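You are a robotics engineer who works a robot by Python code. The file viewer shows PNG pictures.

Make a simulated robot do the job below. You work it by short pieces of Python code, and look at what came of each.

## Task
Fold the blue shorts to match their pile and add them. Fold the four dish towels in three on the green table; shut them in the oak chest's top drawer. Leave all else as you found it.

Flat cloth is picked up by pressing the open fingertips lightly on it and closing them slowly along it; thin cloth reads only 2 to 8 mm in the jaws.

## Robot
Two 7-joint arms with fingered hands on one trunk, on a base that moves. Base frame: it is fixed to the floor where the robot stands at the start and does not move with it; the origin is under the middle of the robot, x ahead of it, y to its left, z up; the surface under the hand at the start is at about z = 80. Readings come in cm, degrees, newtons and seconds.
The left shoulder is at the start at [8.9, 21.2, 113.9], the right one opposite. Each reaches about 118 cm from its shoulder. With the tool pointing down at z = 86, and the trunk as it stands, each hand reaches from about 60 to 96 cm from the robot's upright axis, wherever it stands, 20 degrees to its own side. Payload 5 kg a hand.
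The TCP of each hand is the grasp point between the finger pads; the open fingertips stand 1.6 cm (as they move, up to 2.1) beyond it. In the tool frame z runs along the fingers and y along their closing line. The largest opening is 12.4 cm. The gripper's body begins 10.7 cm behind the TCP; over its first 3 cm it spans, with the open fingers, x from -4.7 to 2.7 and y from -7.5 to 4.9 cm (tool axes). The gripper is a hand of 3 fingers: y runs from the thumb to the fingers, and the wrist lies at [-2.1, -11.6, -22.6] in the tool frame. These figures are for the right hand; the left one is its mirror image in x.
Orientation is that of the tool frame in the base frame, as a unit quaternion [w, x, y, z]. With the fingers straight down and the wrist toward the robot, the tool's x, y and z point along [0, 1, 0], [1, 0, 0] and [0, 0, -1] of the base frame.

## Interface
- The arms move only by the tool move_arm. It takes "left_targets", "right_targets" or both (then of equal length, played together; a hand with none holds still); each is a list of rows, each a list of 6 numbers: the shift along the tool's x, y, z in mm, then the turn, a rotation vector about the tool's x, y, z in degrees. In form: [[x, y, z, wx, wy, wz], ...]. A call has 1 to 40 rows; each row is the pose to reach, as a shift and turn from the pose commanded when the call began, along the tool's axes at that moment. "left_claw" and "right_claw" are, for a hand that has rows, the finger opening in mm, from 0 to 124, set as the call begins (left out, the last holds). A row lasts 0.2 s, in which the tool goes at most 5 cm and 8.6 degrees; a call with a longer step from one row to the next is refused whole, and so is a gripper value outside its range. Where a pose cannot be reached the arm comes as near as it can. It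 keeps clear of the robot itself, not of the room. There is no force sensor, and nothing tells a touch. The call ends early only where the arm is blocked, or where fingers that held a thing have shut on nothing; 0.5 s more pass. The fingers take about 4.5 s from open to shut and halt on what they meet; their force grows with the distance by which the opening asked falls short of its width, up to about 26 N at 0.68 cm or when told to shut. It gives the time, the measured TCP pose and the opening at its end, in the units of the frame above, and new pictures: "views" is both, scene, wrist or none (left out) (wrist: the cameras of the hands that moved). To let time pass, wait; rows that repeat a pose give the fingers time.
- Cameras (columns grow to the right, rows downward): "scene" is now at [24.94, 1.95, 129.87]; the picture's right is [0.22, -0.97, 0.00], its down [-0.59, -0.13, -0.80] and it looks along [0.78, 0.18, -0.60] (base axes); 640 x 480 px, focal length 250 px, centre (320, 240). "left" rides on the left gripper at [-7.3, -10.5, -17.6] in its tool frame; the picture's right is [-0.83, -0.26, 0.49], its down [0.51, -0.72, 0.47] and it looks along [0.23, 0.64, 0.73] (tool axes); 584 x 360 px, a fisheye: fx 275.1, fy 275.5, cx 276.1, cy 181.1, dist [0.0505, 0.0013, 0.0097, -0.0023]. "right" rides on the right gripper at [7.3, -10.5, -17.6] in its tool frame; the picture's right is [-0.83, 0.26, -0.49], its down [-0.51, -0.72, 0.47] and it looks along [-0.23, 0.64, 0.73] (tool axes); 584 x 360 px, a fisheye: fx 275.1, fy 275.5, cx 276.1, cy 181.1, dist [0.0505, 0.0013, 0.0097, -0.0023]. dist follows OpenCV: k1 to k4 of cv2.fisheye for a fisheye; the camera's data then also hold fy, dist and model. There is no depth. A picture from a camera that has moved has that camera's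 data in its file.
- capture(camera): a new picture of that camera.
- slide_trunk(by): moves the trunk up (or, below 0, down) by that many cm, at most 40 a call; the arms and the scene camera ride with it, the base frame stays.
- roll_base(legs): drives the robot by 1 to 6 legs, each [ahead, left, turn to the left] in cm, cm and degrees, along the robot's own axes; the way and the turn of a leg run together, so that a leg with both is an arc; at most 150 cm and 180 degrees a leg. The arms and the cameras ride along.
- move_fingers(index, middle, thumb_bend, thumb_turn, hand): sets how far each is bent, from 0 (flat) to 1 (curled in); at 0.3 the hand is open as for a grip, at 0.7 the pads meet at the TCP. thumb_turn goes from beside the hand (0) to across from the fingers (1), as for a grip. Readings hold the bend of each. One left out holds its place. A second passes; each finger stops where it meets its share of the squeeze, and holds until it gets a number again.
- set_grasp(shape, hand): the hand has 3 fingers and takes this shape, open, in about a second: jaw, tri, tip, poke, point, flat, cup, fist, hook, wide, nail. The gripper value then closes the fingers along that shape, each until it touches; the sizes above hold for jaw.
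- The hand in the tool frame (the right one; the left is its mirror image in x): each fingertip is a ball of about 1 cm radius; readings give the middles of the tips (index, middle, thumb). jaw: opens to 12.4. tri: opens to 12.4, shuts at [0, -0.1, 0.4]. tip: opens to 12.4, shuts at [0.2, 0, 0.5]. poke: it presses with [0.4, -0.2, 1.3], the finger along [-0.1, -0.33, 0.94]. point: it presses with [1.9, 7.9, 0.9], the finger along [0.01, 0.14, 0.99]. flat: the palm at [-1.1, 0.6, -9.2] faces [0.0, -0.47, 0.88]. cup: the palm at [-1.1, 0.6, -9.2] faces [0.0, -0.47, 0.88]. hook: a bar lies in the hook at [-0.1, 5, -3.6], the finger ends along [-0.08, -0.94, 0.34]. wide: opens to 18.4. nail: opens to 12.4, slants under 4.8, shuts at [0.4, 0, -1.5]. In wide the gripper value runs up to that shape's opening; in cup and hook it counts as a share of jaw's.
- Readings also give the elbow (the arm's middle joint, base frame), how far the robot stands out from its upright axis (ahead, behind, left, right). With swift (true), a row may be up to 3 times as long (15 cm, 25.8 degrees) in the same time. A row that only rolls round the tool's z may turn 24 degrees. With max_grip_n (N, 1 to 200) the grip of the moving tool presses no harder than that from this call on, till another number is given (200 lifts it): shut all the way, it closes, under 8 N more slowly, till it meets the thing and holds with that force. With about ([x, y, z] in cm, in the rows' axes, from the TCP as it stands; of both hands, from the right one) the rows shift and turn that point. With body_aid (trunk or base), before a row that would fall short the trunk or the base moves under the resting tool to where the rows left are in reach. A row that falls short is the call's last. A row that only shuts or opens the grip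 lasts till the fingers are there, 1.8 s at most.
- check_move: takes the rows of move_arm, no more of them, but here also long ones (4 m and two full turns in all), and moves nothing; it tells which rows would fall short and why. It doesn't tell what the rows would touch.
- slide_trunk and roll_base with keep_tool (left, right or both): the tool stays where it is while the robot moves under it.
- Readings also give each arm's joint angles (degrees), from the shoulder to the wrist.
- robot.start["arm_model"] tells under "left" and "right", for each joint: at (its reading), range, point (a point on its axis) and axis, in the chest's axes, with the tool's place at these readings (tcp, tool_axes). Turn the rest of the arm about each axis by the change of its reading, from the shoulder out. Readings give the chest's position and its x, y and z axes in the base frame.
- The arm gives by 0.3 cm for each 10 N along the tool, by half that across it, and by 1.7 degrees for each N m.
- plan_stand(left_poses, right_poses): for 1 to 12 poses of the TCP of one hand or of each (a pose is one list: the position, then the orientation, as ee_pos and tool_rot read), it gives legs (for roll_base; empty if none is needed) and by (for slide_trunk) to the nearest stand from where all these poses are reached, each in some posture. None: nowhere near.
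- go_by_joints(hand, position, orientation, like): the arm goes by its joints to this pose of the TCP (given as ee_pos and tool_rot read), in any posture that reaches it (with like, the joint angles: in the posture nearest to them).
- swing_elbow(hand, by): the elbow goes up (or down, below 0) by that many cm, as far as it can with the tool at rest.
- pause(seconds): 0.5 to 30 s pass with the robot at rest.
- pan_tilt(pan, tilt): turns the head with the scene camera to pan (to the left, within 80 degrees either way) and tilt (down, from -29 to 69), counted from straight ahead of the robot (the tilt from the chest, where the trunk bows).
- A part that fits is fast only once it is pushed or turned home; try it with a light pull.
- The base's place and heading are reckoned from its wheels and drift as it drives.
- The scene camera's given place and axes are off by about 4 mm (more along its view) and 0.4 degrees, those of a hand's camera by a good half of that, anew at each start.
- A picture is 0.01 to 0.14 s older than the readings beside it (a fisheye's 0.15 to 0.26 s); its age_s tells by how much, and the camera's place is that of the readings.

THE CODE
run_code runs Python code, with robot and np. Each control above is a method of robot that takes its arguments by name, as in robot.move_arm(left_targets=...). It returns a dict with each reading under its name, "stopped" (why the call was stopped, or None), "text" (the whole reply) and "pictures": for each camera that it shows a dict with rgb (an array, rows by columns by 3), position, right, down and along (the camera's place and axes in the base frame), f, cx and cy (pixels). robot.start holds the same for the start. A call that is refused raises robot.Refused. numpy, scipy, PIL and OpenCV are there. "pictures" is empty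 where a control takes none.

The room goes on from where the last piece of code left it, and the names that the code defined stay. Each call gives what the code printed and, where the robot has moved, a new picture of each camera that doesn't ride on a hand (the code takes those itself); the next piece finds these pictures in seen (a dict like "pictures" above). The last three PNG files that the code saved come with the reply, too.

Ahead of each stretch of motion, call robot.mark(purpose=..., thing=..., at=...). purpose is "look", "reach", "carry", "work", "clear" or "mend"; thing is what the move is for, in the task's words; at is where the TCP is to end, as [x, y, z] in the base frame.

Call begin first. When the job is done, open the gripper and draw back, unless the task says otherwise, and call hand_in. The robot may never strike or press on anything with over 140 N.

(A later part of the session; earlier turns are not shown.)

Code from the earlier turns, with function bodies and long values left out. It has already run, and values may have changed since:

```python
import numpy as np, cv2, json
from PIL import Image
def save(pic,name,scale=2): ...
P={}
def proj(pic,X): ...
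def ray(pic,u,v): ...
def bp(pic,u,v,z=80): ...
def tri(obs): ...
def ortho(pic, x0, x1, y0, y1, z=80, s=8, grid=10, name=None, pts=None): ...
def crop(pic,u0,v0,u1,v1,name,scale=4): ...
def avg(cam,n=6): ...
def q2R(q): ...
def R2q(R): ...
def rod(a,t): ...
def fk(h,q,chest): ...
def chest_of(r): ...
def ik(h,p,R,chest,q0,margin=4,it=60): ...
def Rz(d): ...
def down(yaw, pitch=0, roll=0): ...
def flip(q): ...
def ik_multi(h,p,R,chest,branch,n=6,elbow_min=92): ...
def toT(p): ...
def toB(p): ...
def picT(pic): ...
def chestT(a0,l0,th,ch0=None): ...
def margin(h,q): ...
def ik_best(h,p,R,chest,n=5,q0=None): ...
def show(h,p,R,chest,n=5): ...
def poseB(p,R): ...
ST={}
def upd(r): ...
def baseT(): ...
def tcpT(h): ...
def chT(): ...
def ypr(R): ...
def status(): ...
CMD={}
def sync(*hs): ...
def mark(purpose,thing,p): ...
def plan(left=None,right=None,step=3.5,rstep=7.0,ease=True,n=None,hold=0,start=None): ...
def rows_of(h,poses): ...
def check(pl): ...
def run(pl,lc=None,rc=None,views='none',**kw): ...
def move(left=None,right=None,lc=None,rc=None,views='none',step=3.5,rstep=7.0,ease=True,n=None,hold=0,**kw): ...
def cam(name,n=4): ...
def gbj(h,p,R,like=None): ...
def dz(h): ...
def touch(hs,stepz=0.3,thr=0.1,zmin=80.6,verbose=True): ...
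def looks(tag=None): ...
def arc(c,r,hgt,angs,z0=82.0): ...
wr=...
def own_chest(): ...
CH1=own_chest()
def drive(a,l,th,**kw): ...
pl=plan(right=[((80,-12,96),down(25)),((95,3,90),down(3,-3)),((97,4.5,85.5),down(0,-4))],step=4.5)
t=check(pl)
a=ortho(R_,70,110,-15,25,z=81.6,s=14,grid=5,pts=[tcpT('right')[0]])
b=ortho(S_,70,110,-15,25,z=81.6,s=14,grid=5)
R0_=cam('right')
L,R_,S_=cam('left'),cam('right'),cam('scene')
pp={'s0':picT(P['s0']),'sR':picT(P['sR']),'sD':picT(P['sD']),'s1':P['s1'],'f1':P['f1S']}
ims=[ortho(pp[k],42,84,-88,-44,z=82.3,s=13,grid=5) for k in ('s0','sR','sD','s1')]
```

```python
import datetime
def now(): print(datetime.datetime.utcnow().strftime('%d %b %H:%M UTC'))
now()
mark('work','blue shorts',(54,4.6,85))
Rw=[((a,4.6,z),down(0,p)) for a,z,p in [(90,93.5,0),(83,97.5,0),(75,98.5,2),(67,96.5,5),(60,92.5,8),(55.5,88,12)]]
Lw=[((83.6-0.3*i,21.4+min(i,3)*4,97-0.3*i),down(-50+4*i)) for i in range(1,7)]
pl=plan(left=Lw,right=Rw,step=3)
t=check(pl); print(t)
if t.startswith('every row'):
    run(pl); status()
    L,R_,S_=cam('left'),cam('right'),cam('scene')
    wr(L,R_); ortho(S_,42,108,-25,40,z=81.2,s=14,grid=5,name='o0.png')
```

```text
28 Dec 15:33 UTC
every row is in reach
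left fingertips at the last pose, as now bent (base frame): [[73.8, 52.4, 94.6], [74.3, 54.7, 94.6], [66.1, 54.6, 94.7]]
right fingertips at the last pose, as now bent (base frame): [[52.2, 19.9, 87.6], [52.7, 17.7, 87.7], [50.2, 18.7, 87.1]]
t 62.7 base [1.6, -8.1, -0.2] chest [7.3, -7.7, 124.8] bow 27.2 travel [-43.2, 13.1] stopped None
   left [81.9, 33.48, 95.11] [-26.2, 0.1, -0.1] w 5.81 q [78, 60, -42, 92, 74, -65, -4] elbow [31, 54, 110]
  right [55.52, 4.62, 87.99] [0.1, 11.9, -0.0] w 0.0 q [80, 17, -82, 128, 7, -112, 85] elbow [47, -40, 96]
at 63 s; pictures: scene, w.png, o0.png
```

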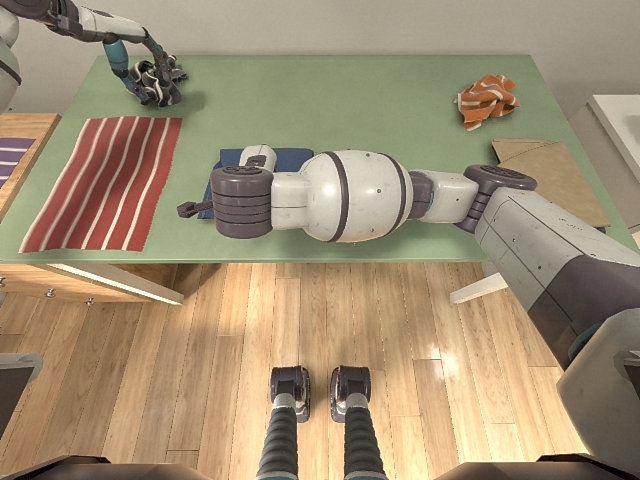

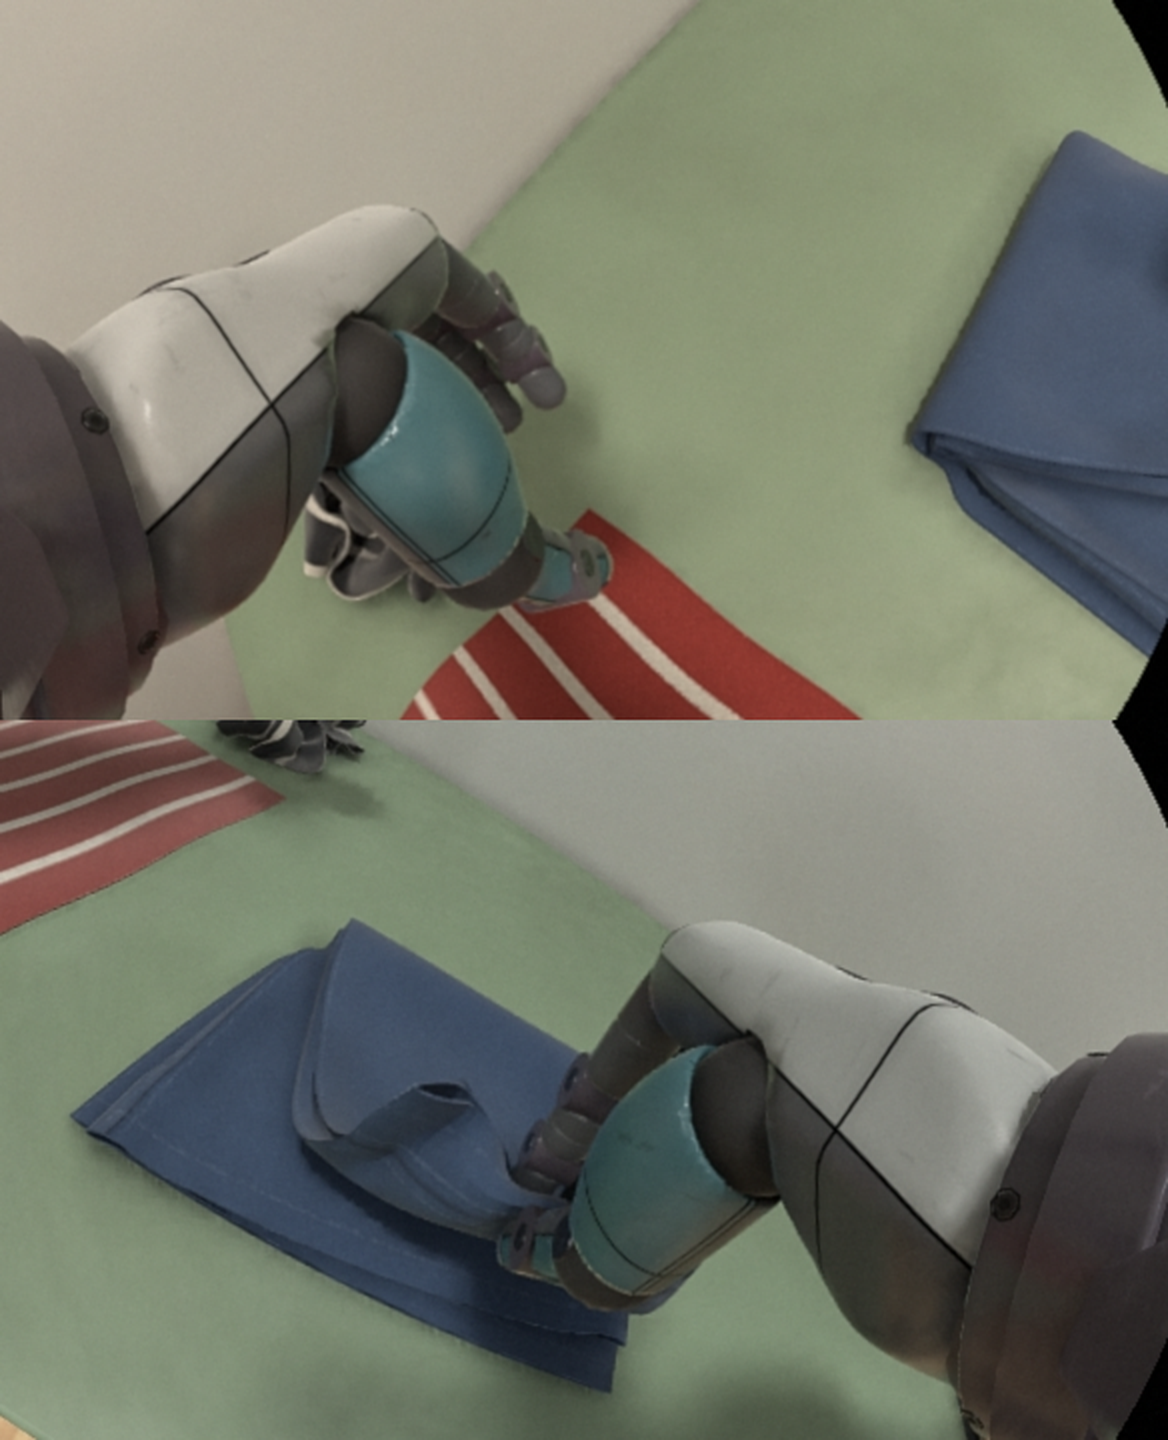

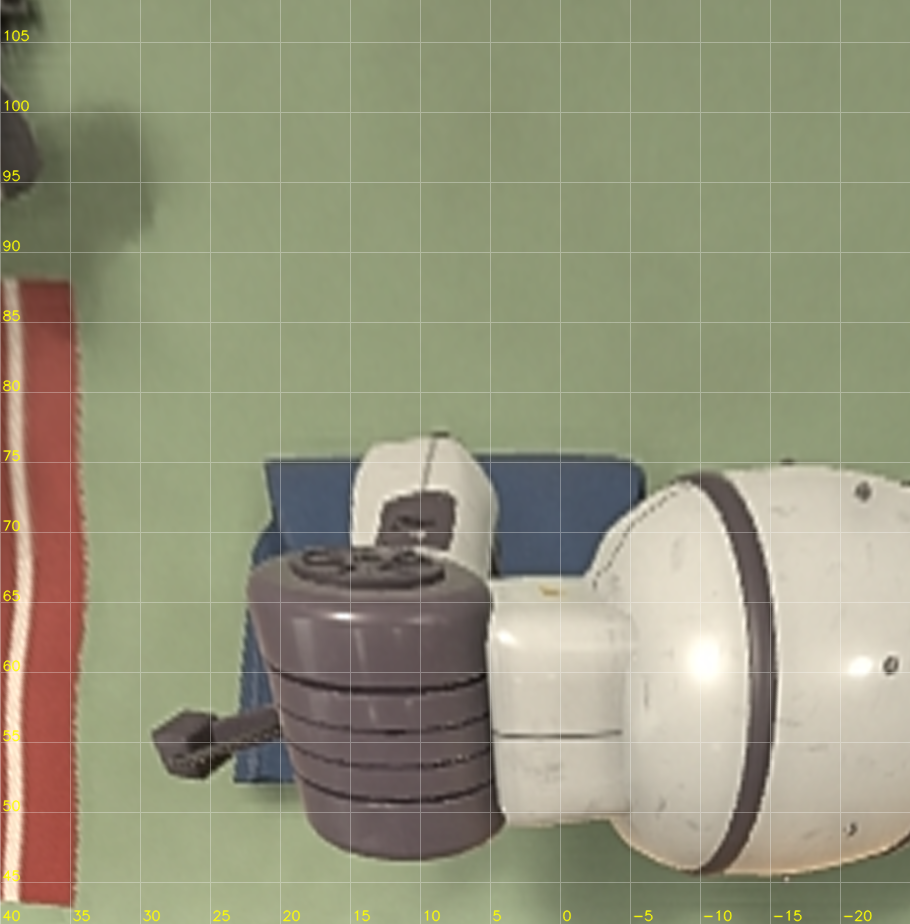

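```python
pl=plan(right=[((53.6,4.6,84.8),down(0,9))],step=2); print(check(pl))
run(pl); status()
mark('clear','blue shorts',(72,-12,94))
move(right=[CMD['right'][0]+[-0.6,0,0.6]],rc=50,n=8,ease=False); status()
R0_=cam('right')
pl=plan(right=[((52,4.6,89),down(0,4)),((57,0,94),down(5,0)),((74,-12,94),down(10,0))],step=4); print(check(pl))
run(pl,rc=70); status()
L,R_,S_=cam('left'),cam('right'),cam('scene')
wr(R0_,R_); ortho(S_,42,90,-25,40,z=82,s=14,grid=5,name='o0.png'); save(L,'l.png')
```

```text
every row is in reach
right fingertips at the last pose, as now bent (base frame): [[50.4, 19.4, 84.4], [50.9, 17.2, 84.5], [48.4, 18.2, 84.0]]
t 63.8 base [1.6, -8.1, -0.2] chest [7.3, -7.7, 124.7] bow 27.3 travel [-43.2, 13.1] stopped None
   left [81.9, 33.46, 95.07] [-26.2, 0.1, -0.1] w 5.81 q [78, 60, -42, 92, 74, -65, -4] elbow [31, 54, 109]
  right [53.63, 4.66, 84.74] [0.1, 9.1, -0.2] w 0.0 q [78, 17, -84, 128, 7, -111, 86] elbow [45, -40, 95]
t 65.6 base [1.6, -8.1, -0.2] chest [7.3, -7.7, 124.7] bow 27.3 travel [-43.2, 13.1] stopped None
   left [81.88, 33.48, 95.09] [-26.2, 0.1, -0.1] w 5.81 q [78, 60, -42, 92, 74, -65, -4] elbow [31, 54, 109]
  right [53.04, 4.66, 85.31] [0.1, 8.9, -0.1] w 5.03 q [78, 17, -84, 129, 7, -112, 86] elbow [45, -40, 94]
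every row is in reach
right fingertips at the last pose, as now bent (base frame): [[77.4, 10.2, 93.5], [78.3, 8.1, 93.5], [71.3, 6.5, 93.6]]
t 68.3 base [1.6, -8.1, -0.2] chest [7.2, -7.8, 124.8] bow 27.2 travel [-43.2, 13.1] stopped None
   left [81.87, 33.47, 95.09] [-26.2, 0.1, -0.1] w 5.81 q [78, 60, -42, 92, 74, -65, -4] elbow [31, 54, 110]
  right [74.02, -11.91, 93.93] [10.0, -0.2, -0.1] w 6.82 q [95, 39, -73, 114, 43, -82, 61] elbow [46, -56, 110]
at 68 s; pictures: scene, w.png, o0.png, l.png
```

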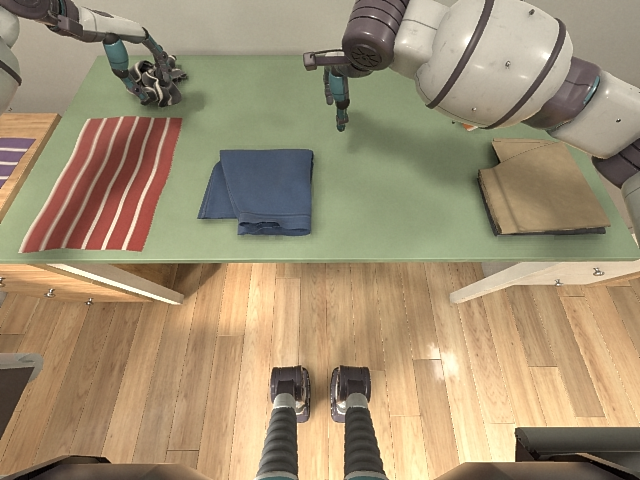

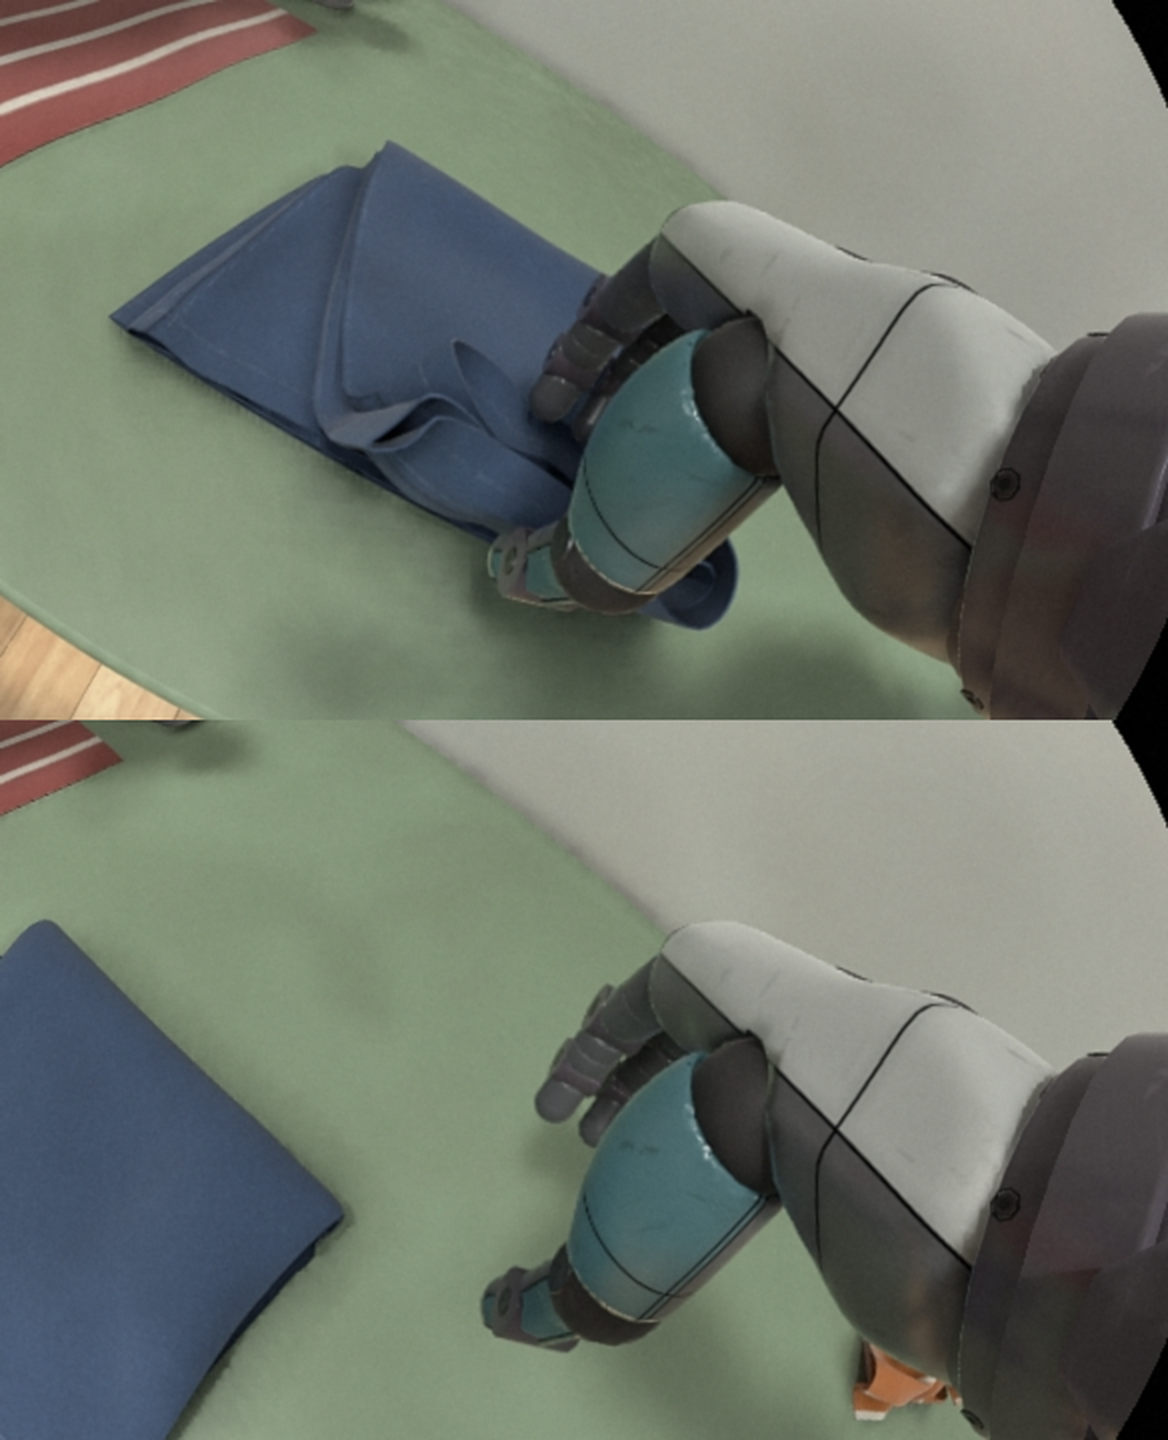

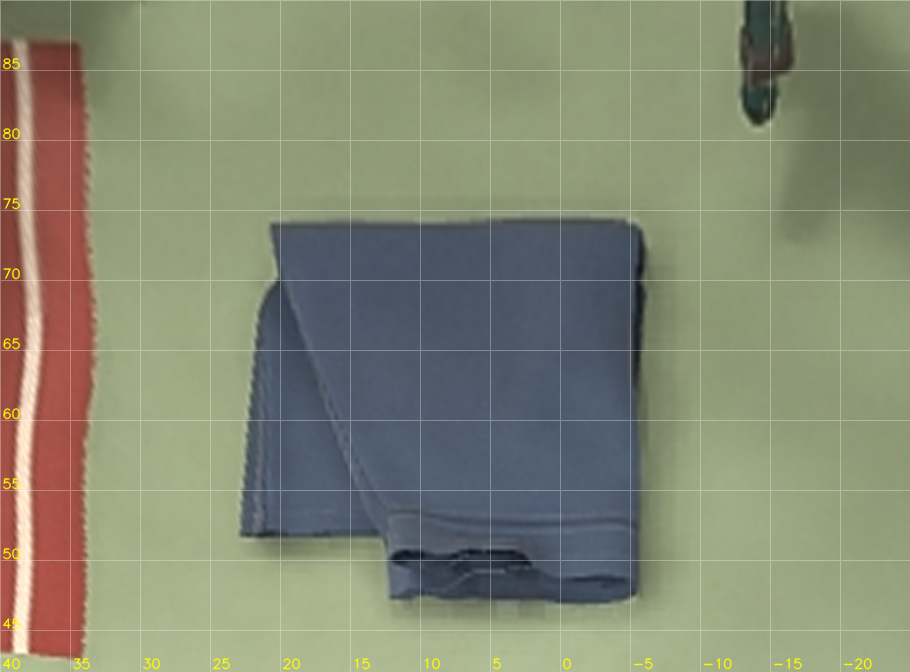

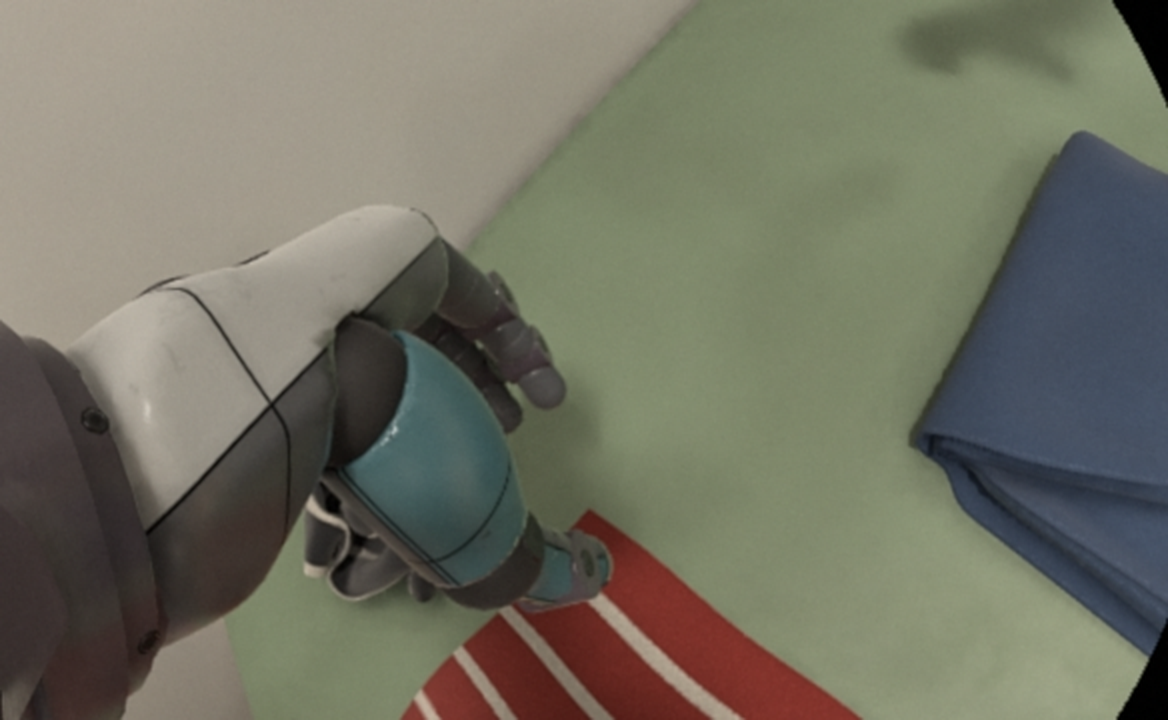

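```python
P['f2S']=S_
crop(S_,185,135,330,245,'c0.png',8)
mark('reach','blue shorts',(71.5,-1,82))
pl=plan(left=[((74,20,90),down(-16,-4)),((71.6,16.3,86),down(-13,-6))],right=[((72.5,-4,90),down(12,-4)),((71.6,-1.2,86),down(13,-6))],step=4)
t=check(pl); print(t)
run(pl,lc=80,rc=80); status()
L,R_=cam('left'),cam('right')
a=ortho(L,55,90,-12,28,z=82,s=14,grid=5,pts=[tcpT('left')[0]]); b=ortho(R_,55,90,-12,28,z=82,s=14,grid=5,pts=[tcpT('right')[0]])
Image.fromarray(np.hstack([a,b])).save('o0.png')
for base in [(4,-29,-40),(5,-35,-35),(8,-25,-45)]:
    c=chestT(*base,CH1); print(base)
    for l,z in((-52,110),(-77,85)):
        print('  ',show('left',(70.5,l,z),down(-103),c,4)); print('  ',show('right',(53,l,z),down(-77),c,4))
```

```text
every row is in reach
left fingertips at the last pose, as now bent (base frame): [[68.6, 34.0, 85.0], [68.6, 36.4, 85.0], [60.7, 34.5, 86.0]]
right fingertips at the last pose, as now bent (base frame): [[72.9, 20.7, 85.0], [74.1, 18.5, 85.0], [65.3, 15.6, 86.0]]
t 70.4 base [1.6, -8.1, -0.2] chest [7.2, -7.7, 124.7] bow 27.3 travel [-43.2, 13.1] stopped None
   left [71.57, 16.3, 85.93] [-12.9, -6.1, -0.3] w 7.85 q [71, 55, -50, 114, 49, -74, 36] elbow [31, 51, 104]
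  right [71.63, -1.09, 85.96] [13.1, -6.2, 0.1] w 7.9 q [92, 26, -78, 106, 41, -83, 63] elbow [50, -47, 106]
(4, -29, -40)
   left (70.5, -52, 110): q [75, 45, -18, 111, 84, -99, -17] m 16 elbow [66, -10, 103]
   right (53, -52, 110): q [135, 7, -93, 118, 84, -112, 143] m 3 elbow [29, -81, 138]
   left (70.5, -77, 85): q [73, 22, -36, 84, 61, -78, -30] m 37 elbow [60, -27, 94]
   right (53, -77, 85): q [105, 31, -96, 112, 43, -101, 118] m 14 elbow [14, -93, 114]
(5, -35, -35)
   left (70.5, -52, 110): q [84, 57, -35, 114, 96, -85, -19] m 30 elbow [66, -4, 111]
   right (53, -52, 110): q [144, 5, -99, 120, 94, -105, 152] m 10 elbow [34, -81, 145]
   left (70.5, -77, 85): q [71, 22, -37, 89, 62, -80, -30] m 35 elbow [59, -27, 93]
   right (53, -77, 85): q [98, 34, -90, 119, 40, -110, 122] m 5 elbow [18, -98, 110]
(8, -25, -45)
   left (70.5, -52, 110): q [74, 50, -19, 116, 85, -95, -10] m 20 elbow [71, -7, 104]
   right (53, -52, 110): q [134, 9, -91, 122, 82, -112, 140] m 3 elbow [28, -80, 137]
   left (70.5, -77, 85): q [76, 29, -45, 87, 65, -71, -20] m 44 elbow [67, -24, 97]
   right (53, -77, 85): q [98, 32, -88, 113, 37, -102, 109] m 13 elbow [10, -89, 110]
at 70 s; pictures: scene, c0.png, o0.png
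```

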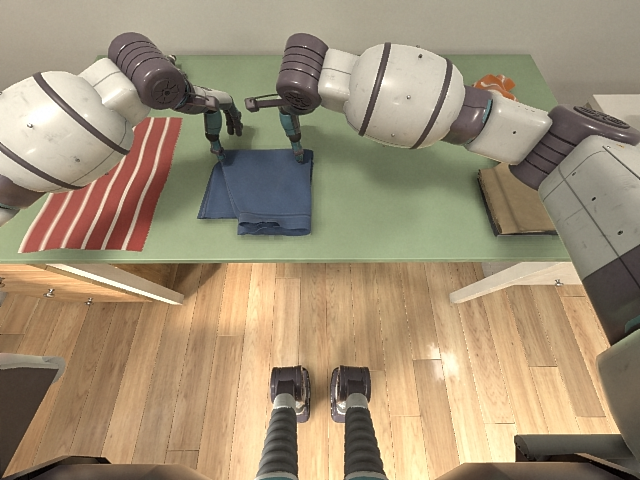

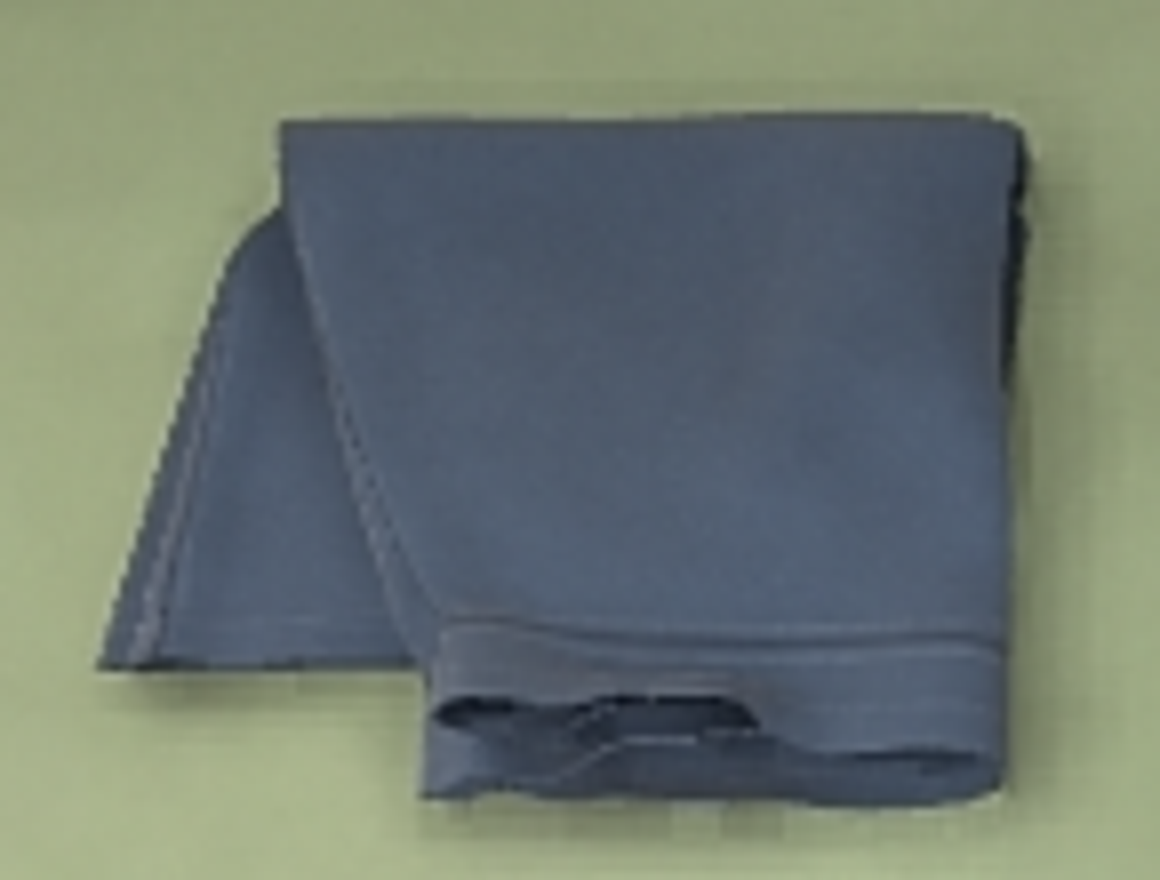

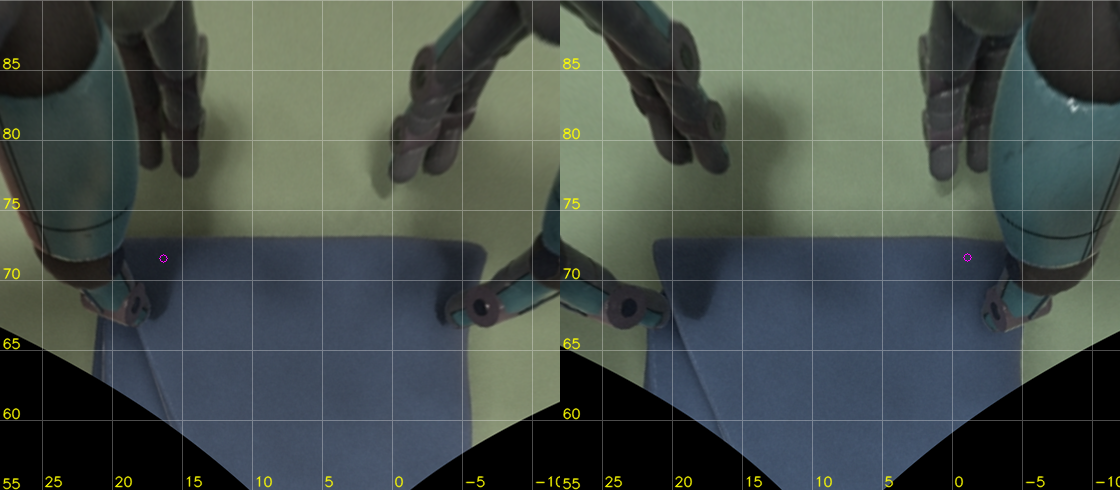

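```python
move(left=[((70.8,15.6,82.15),down(-13,-5))],right=[((70.8,-1.3,82.15),down(13,-5))],step=1.5); status()
todo=[h for h in('left','right') if dz(h)<0.12]
if todo: touch(todo,stepz=0.3,thr=0.15)
mark('carry','blue shorts',(53,-77,85))
move(left=[CMD['left'][0]],right=[CMD['right'][0]],lc=0,rc=0,n=1); status(); print(ST['left_fingertips'],ST['right_fingertips'])
move(left=[((70.6,15.6,85),down(-13,-3)),((68.5,15.6,91),down(-13,0))],right=[((70.6,-1.3,85),down(13,-3)),((68.5,-1.3,91),down(13,0))],step=1.8); status(); print(ST['left_fingertips'],ST['right_fingertips'])
L,R_,S_=cam('left'),cam('right'),cam('scene')
wr(L,R_); crop(S_,150,60,390,260,'c0.png',5)
```

```text
t 71.8 base [1.6, -8.1, -0.2] chest [7.2, -7.7, 124.7] bow 27.3 travel [-43.2, 13.1] stopped None
   left [70.74, 15.66, 82.11] [-12.9, -5.2, -0.1] w 7.85 q [68, 54, -51, 114, 45, -71, 38] elbow [30, 51, 102]
  right [70.86, -1.24, 82.31] [13.0, -5.1, -0.2] w 7.91 q [90, 27, -80, 107, 37, -80, 65] elbow [49, -47, 104]
{'left': (np.float64(81.85), np.float64(0.09), 7.95, [0.48, 0.48, 0.33])}
  dev left [0.01 0.02 0.34]
{'left': (np.float64(81.55), np.float64(0.34), 7.96, [0.49, 0.48, 0.33])}
  dev left [-0.01 -0.06  0.42]
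  dev right [0.02 0.15 0.31]
t 77.4 base [1.6, -8.1, -0.2] chest [7.1, -7.8, 124.7] bow 27.2 travel [-43.2, 13.1] stopped None
   left [70.79, 15.54, 81.97] [-12.8, -5.3, -0.1] w 0.08 q [68, 54, -52, 114, 45, -70, 38] elbow [31, 51, 103]
  right [70.82, -1.15, 82.46] [13.0, -5.1, -0.1] w 0.0 q [90, 27, -80, 107, 37, -80, 65] elbow [49, -48, 104]
[[-0.91, -0.07, 0.37], [1.42, 0.01, 0.36], [0.02, -2.76, 0.37]] [[0.67, -0.09, 0.39], [-1.37, 0.16, 0.54], [0.0, -2.46, 0.31]]
t 79.5 base [1.6, -8.1, -0.2] chest [7.3, -7.8, 124.8] bow 27.3 travel [-43.2, 13.1] stopped None
   left [68.58, 15.63, 90.94] [-13.0, -0.0, -0.2] w 0.0 q [70, 59, -47, 123, 47, -73, 41] elbow [29, 53, 106]
  right [68.49, -1.2, 90.93] [13.0, -0.1, -0.3] w 0.0 q [93, 28, -77, 116, 37, -87, 68] elbow [49, -49, 107]
[[-0.83, -0.02, 0.38], [1.44, 0.16, 0.36], [0.01, -2.59, 0.41]] [[0.68, 0.06, 0.38], [-1.37, 0.16, 0.54], [-0.01, -2.51, 0.26]]
at 79 s; pictures: scene, w.png, c0.png
```

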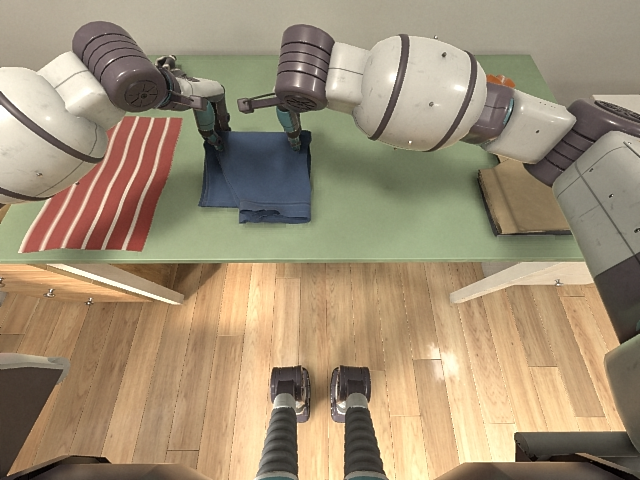

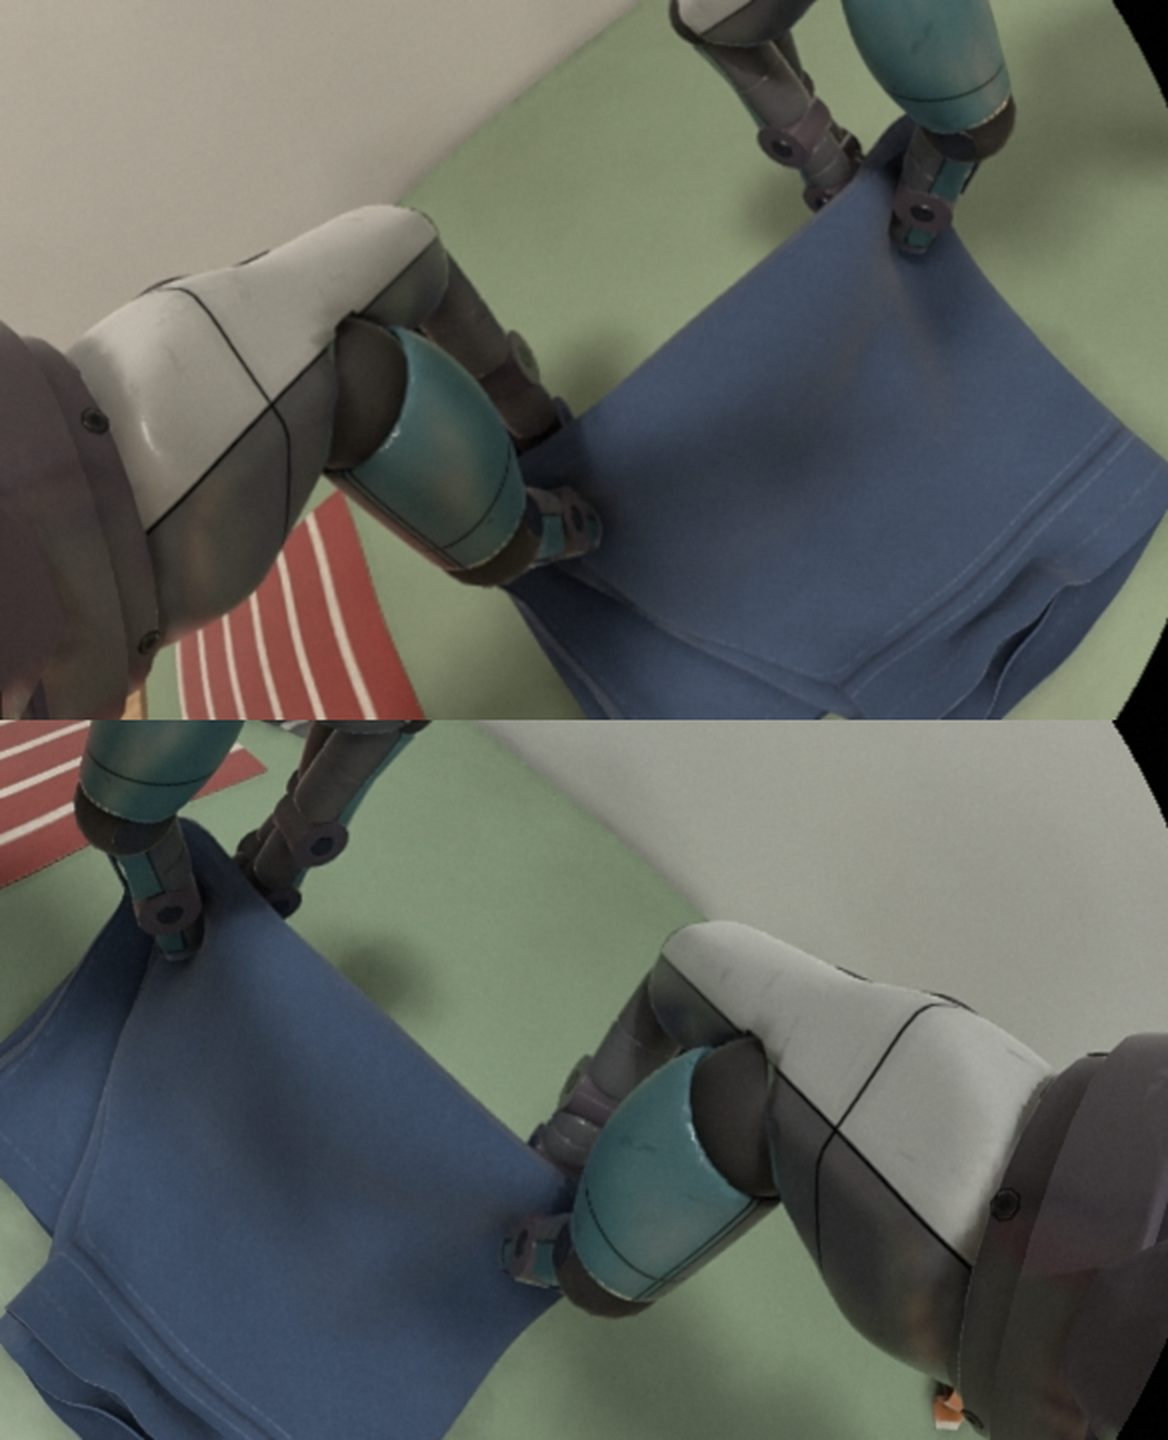

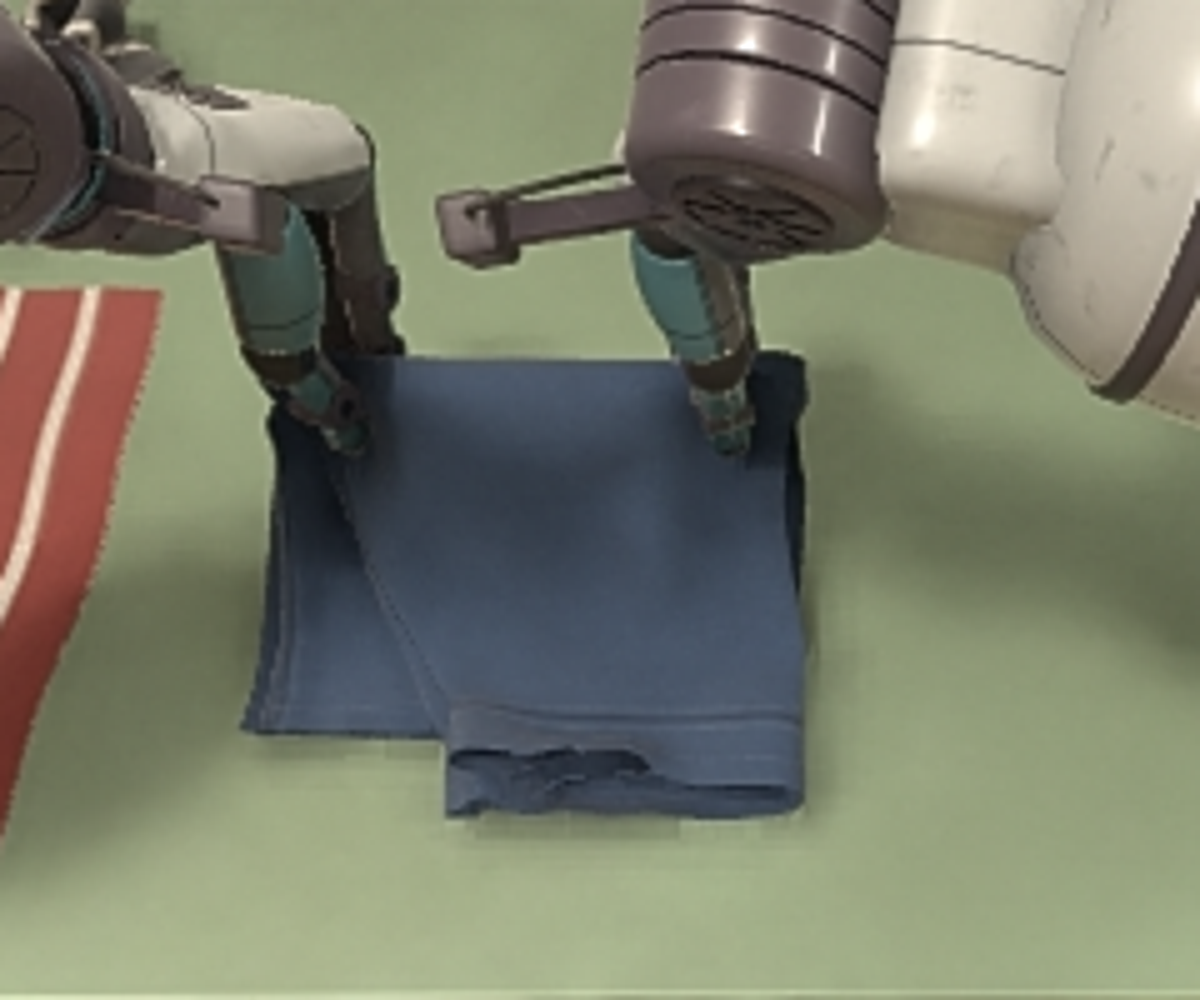

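```python
def pair(c,yaw,half,toe=13,pitch=0):
    c=np.array(c,float); d=Rz(yaw)@np.array([0,half,0])
    return (c+d,down(yaw-toe,pitch)),(c-d,down(yaw+toe,pitch))
def pairplan(ws,half,toe=13,**kw):
    LL,RR=zip(*[pair(c,y,half,toe,p) for c,y,p in ws]); return plan(left=list(LL),right=list(RR),**kw)
pl=pairplan([((65,7.2,99),0,-3),((63.5,6,107),-8,-8),((64,3,110),-30,-10),((65,2,110),-50,-10)],8.45,step=3,rstep=5)
t=check(pl); print(t)
if t.startswith('every row'):
    run(pl); status()
    L,R_,S_=cam('left'),cam('right'),cam('scene')
    wr(L,R_); save(S_,'s.png')
```

```text
every row is in reach
left fingertips at the last pose, as now bent (base frame): [[66.4, 25.6, 109.6], [68.1, 27.0, 109.5], [65.2, 28.1, 110.0]]
right fingertips at the last pose, as now bent (base frame): [[57.6, 12.9, 109.6], [57.0, 10.9, 109.4], [55.1, 13.1, 110.1]]
t 83.3 base [1.6, -8.1, -0.2] chest [7.2, -7.8, 124.7] bow 27.3 travel [-43.2, 13.1] stopped None
   left [71.48, 7.5, 109.95] [-62.9, -9.8, -0.1] w 0.0 q [95, 42, -46, 105, 84, -94, -8] elbow [44, 44, 112]
  right [58.59, -3.37, 109.96] [-37.1, -9.9, 0.2] w 0.0 q [138, 23, -97, 121, 87, -99, 132] elbow [51, -45, 140]
at 84 s; pictures: scene, w.png, s.png
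```

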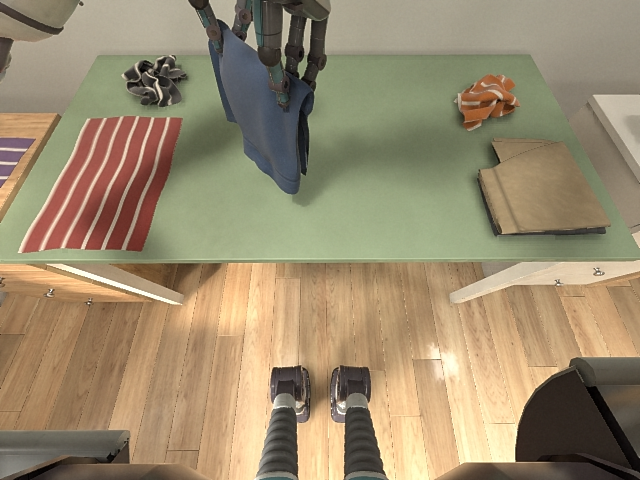

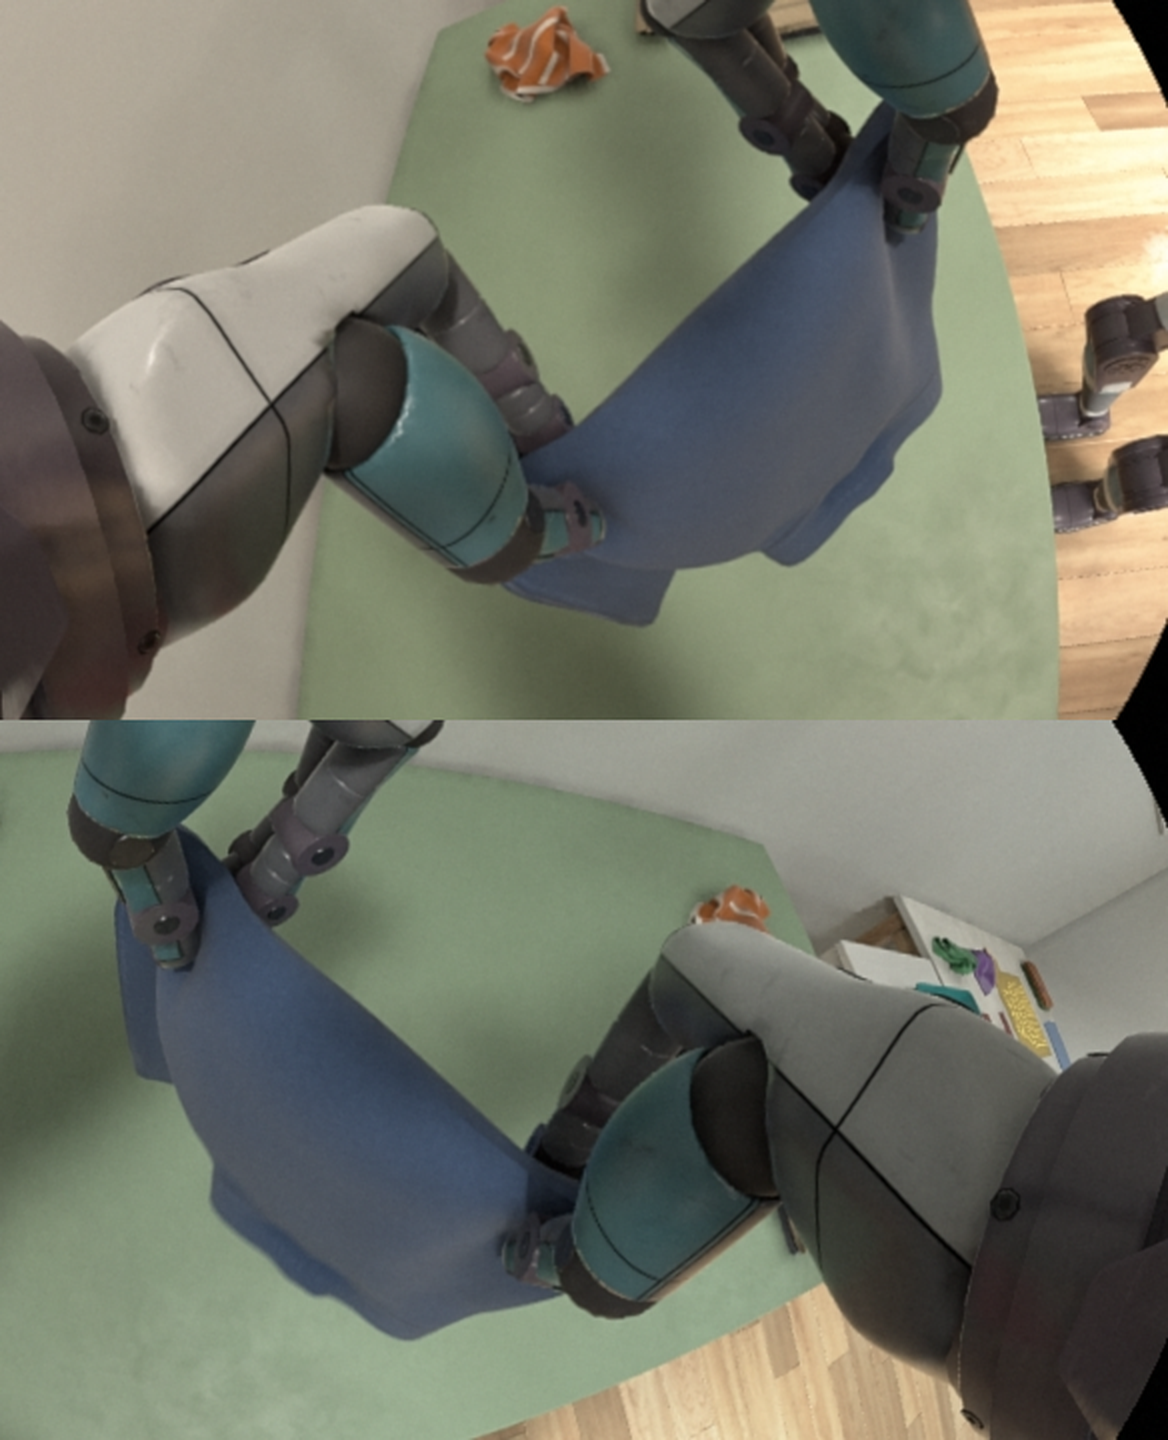

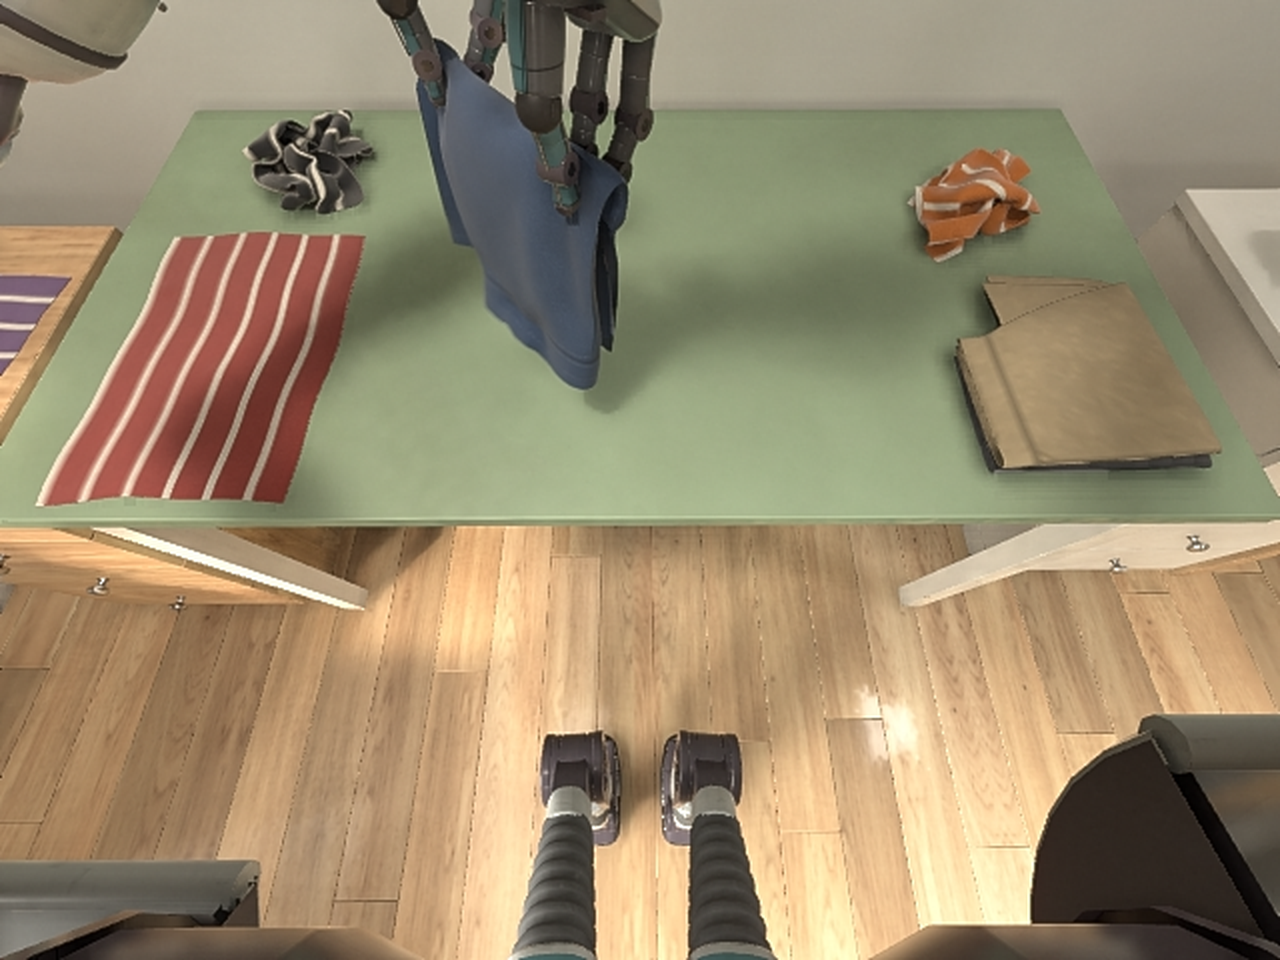

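```python
def leg_to(fr,to):
    a0,l0,t0=fr; a,l,th=to; d=(Rz(-t0)@np.array([a-a0,l-l0,0]))[:2]; t=np.radians(th-t0)
    if abs(t)>1e-3:
        V=np.array([[np.sin(t),-(1-np.cos(t))],[1-np.cos(t),np.sin(t)]])/t; d=np.linalg.solve(V,d)
    return [float(d[0]),float(d[1]),float(th-t0)]
def drive(*wps,**kw):
    cur=baseT(); legs=[]
    for w in wps: legs.append(leg_to(cur,w)); cur=w
    r=upd(robot.roll_base(legs=legs,**kw)); sync(); return r
mark('carry','blue shorts',(53,-77,85))
drive((4.5,-16,-39)); status()
L,R_,S_=cam('left'),cam('right'),cam('scene')
wr(L,R_); ortho(S_,35,95,-90,-30,z=82.3,s=14,grid=5,name='o0.png')
```

```text
t 86.2 base [4.9, -15.7, -38.4] chest [9.0, -19.1, 124.7] bow 27.3 travel [-43.2, 13.1] stopped None
   left [69.06, -46.56, 109.89] [-100.9, -9.8, -0.1] w 0.0 q [95, 42, -46, 105, 84, -94, -8] elbow [70, -1, 112]
  right [52.23, -47.25, 109.91] [-74.9, -9.9, 0.2] w 0.0 q [138, 23, -97, 121, 87, -99, 132] elbow [21, -75, 140]
at 87 s; pictures: scene, w.png, o0.png
```

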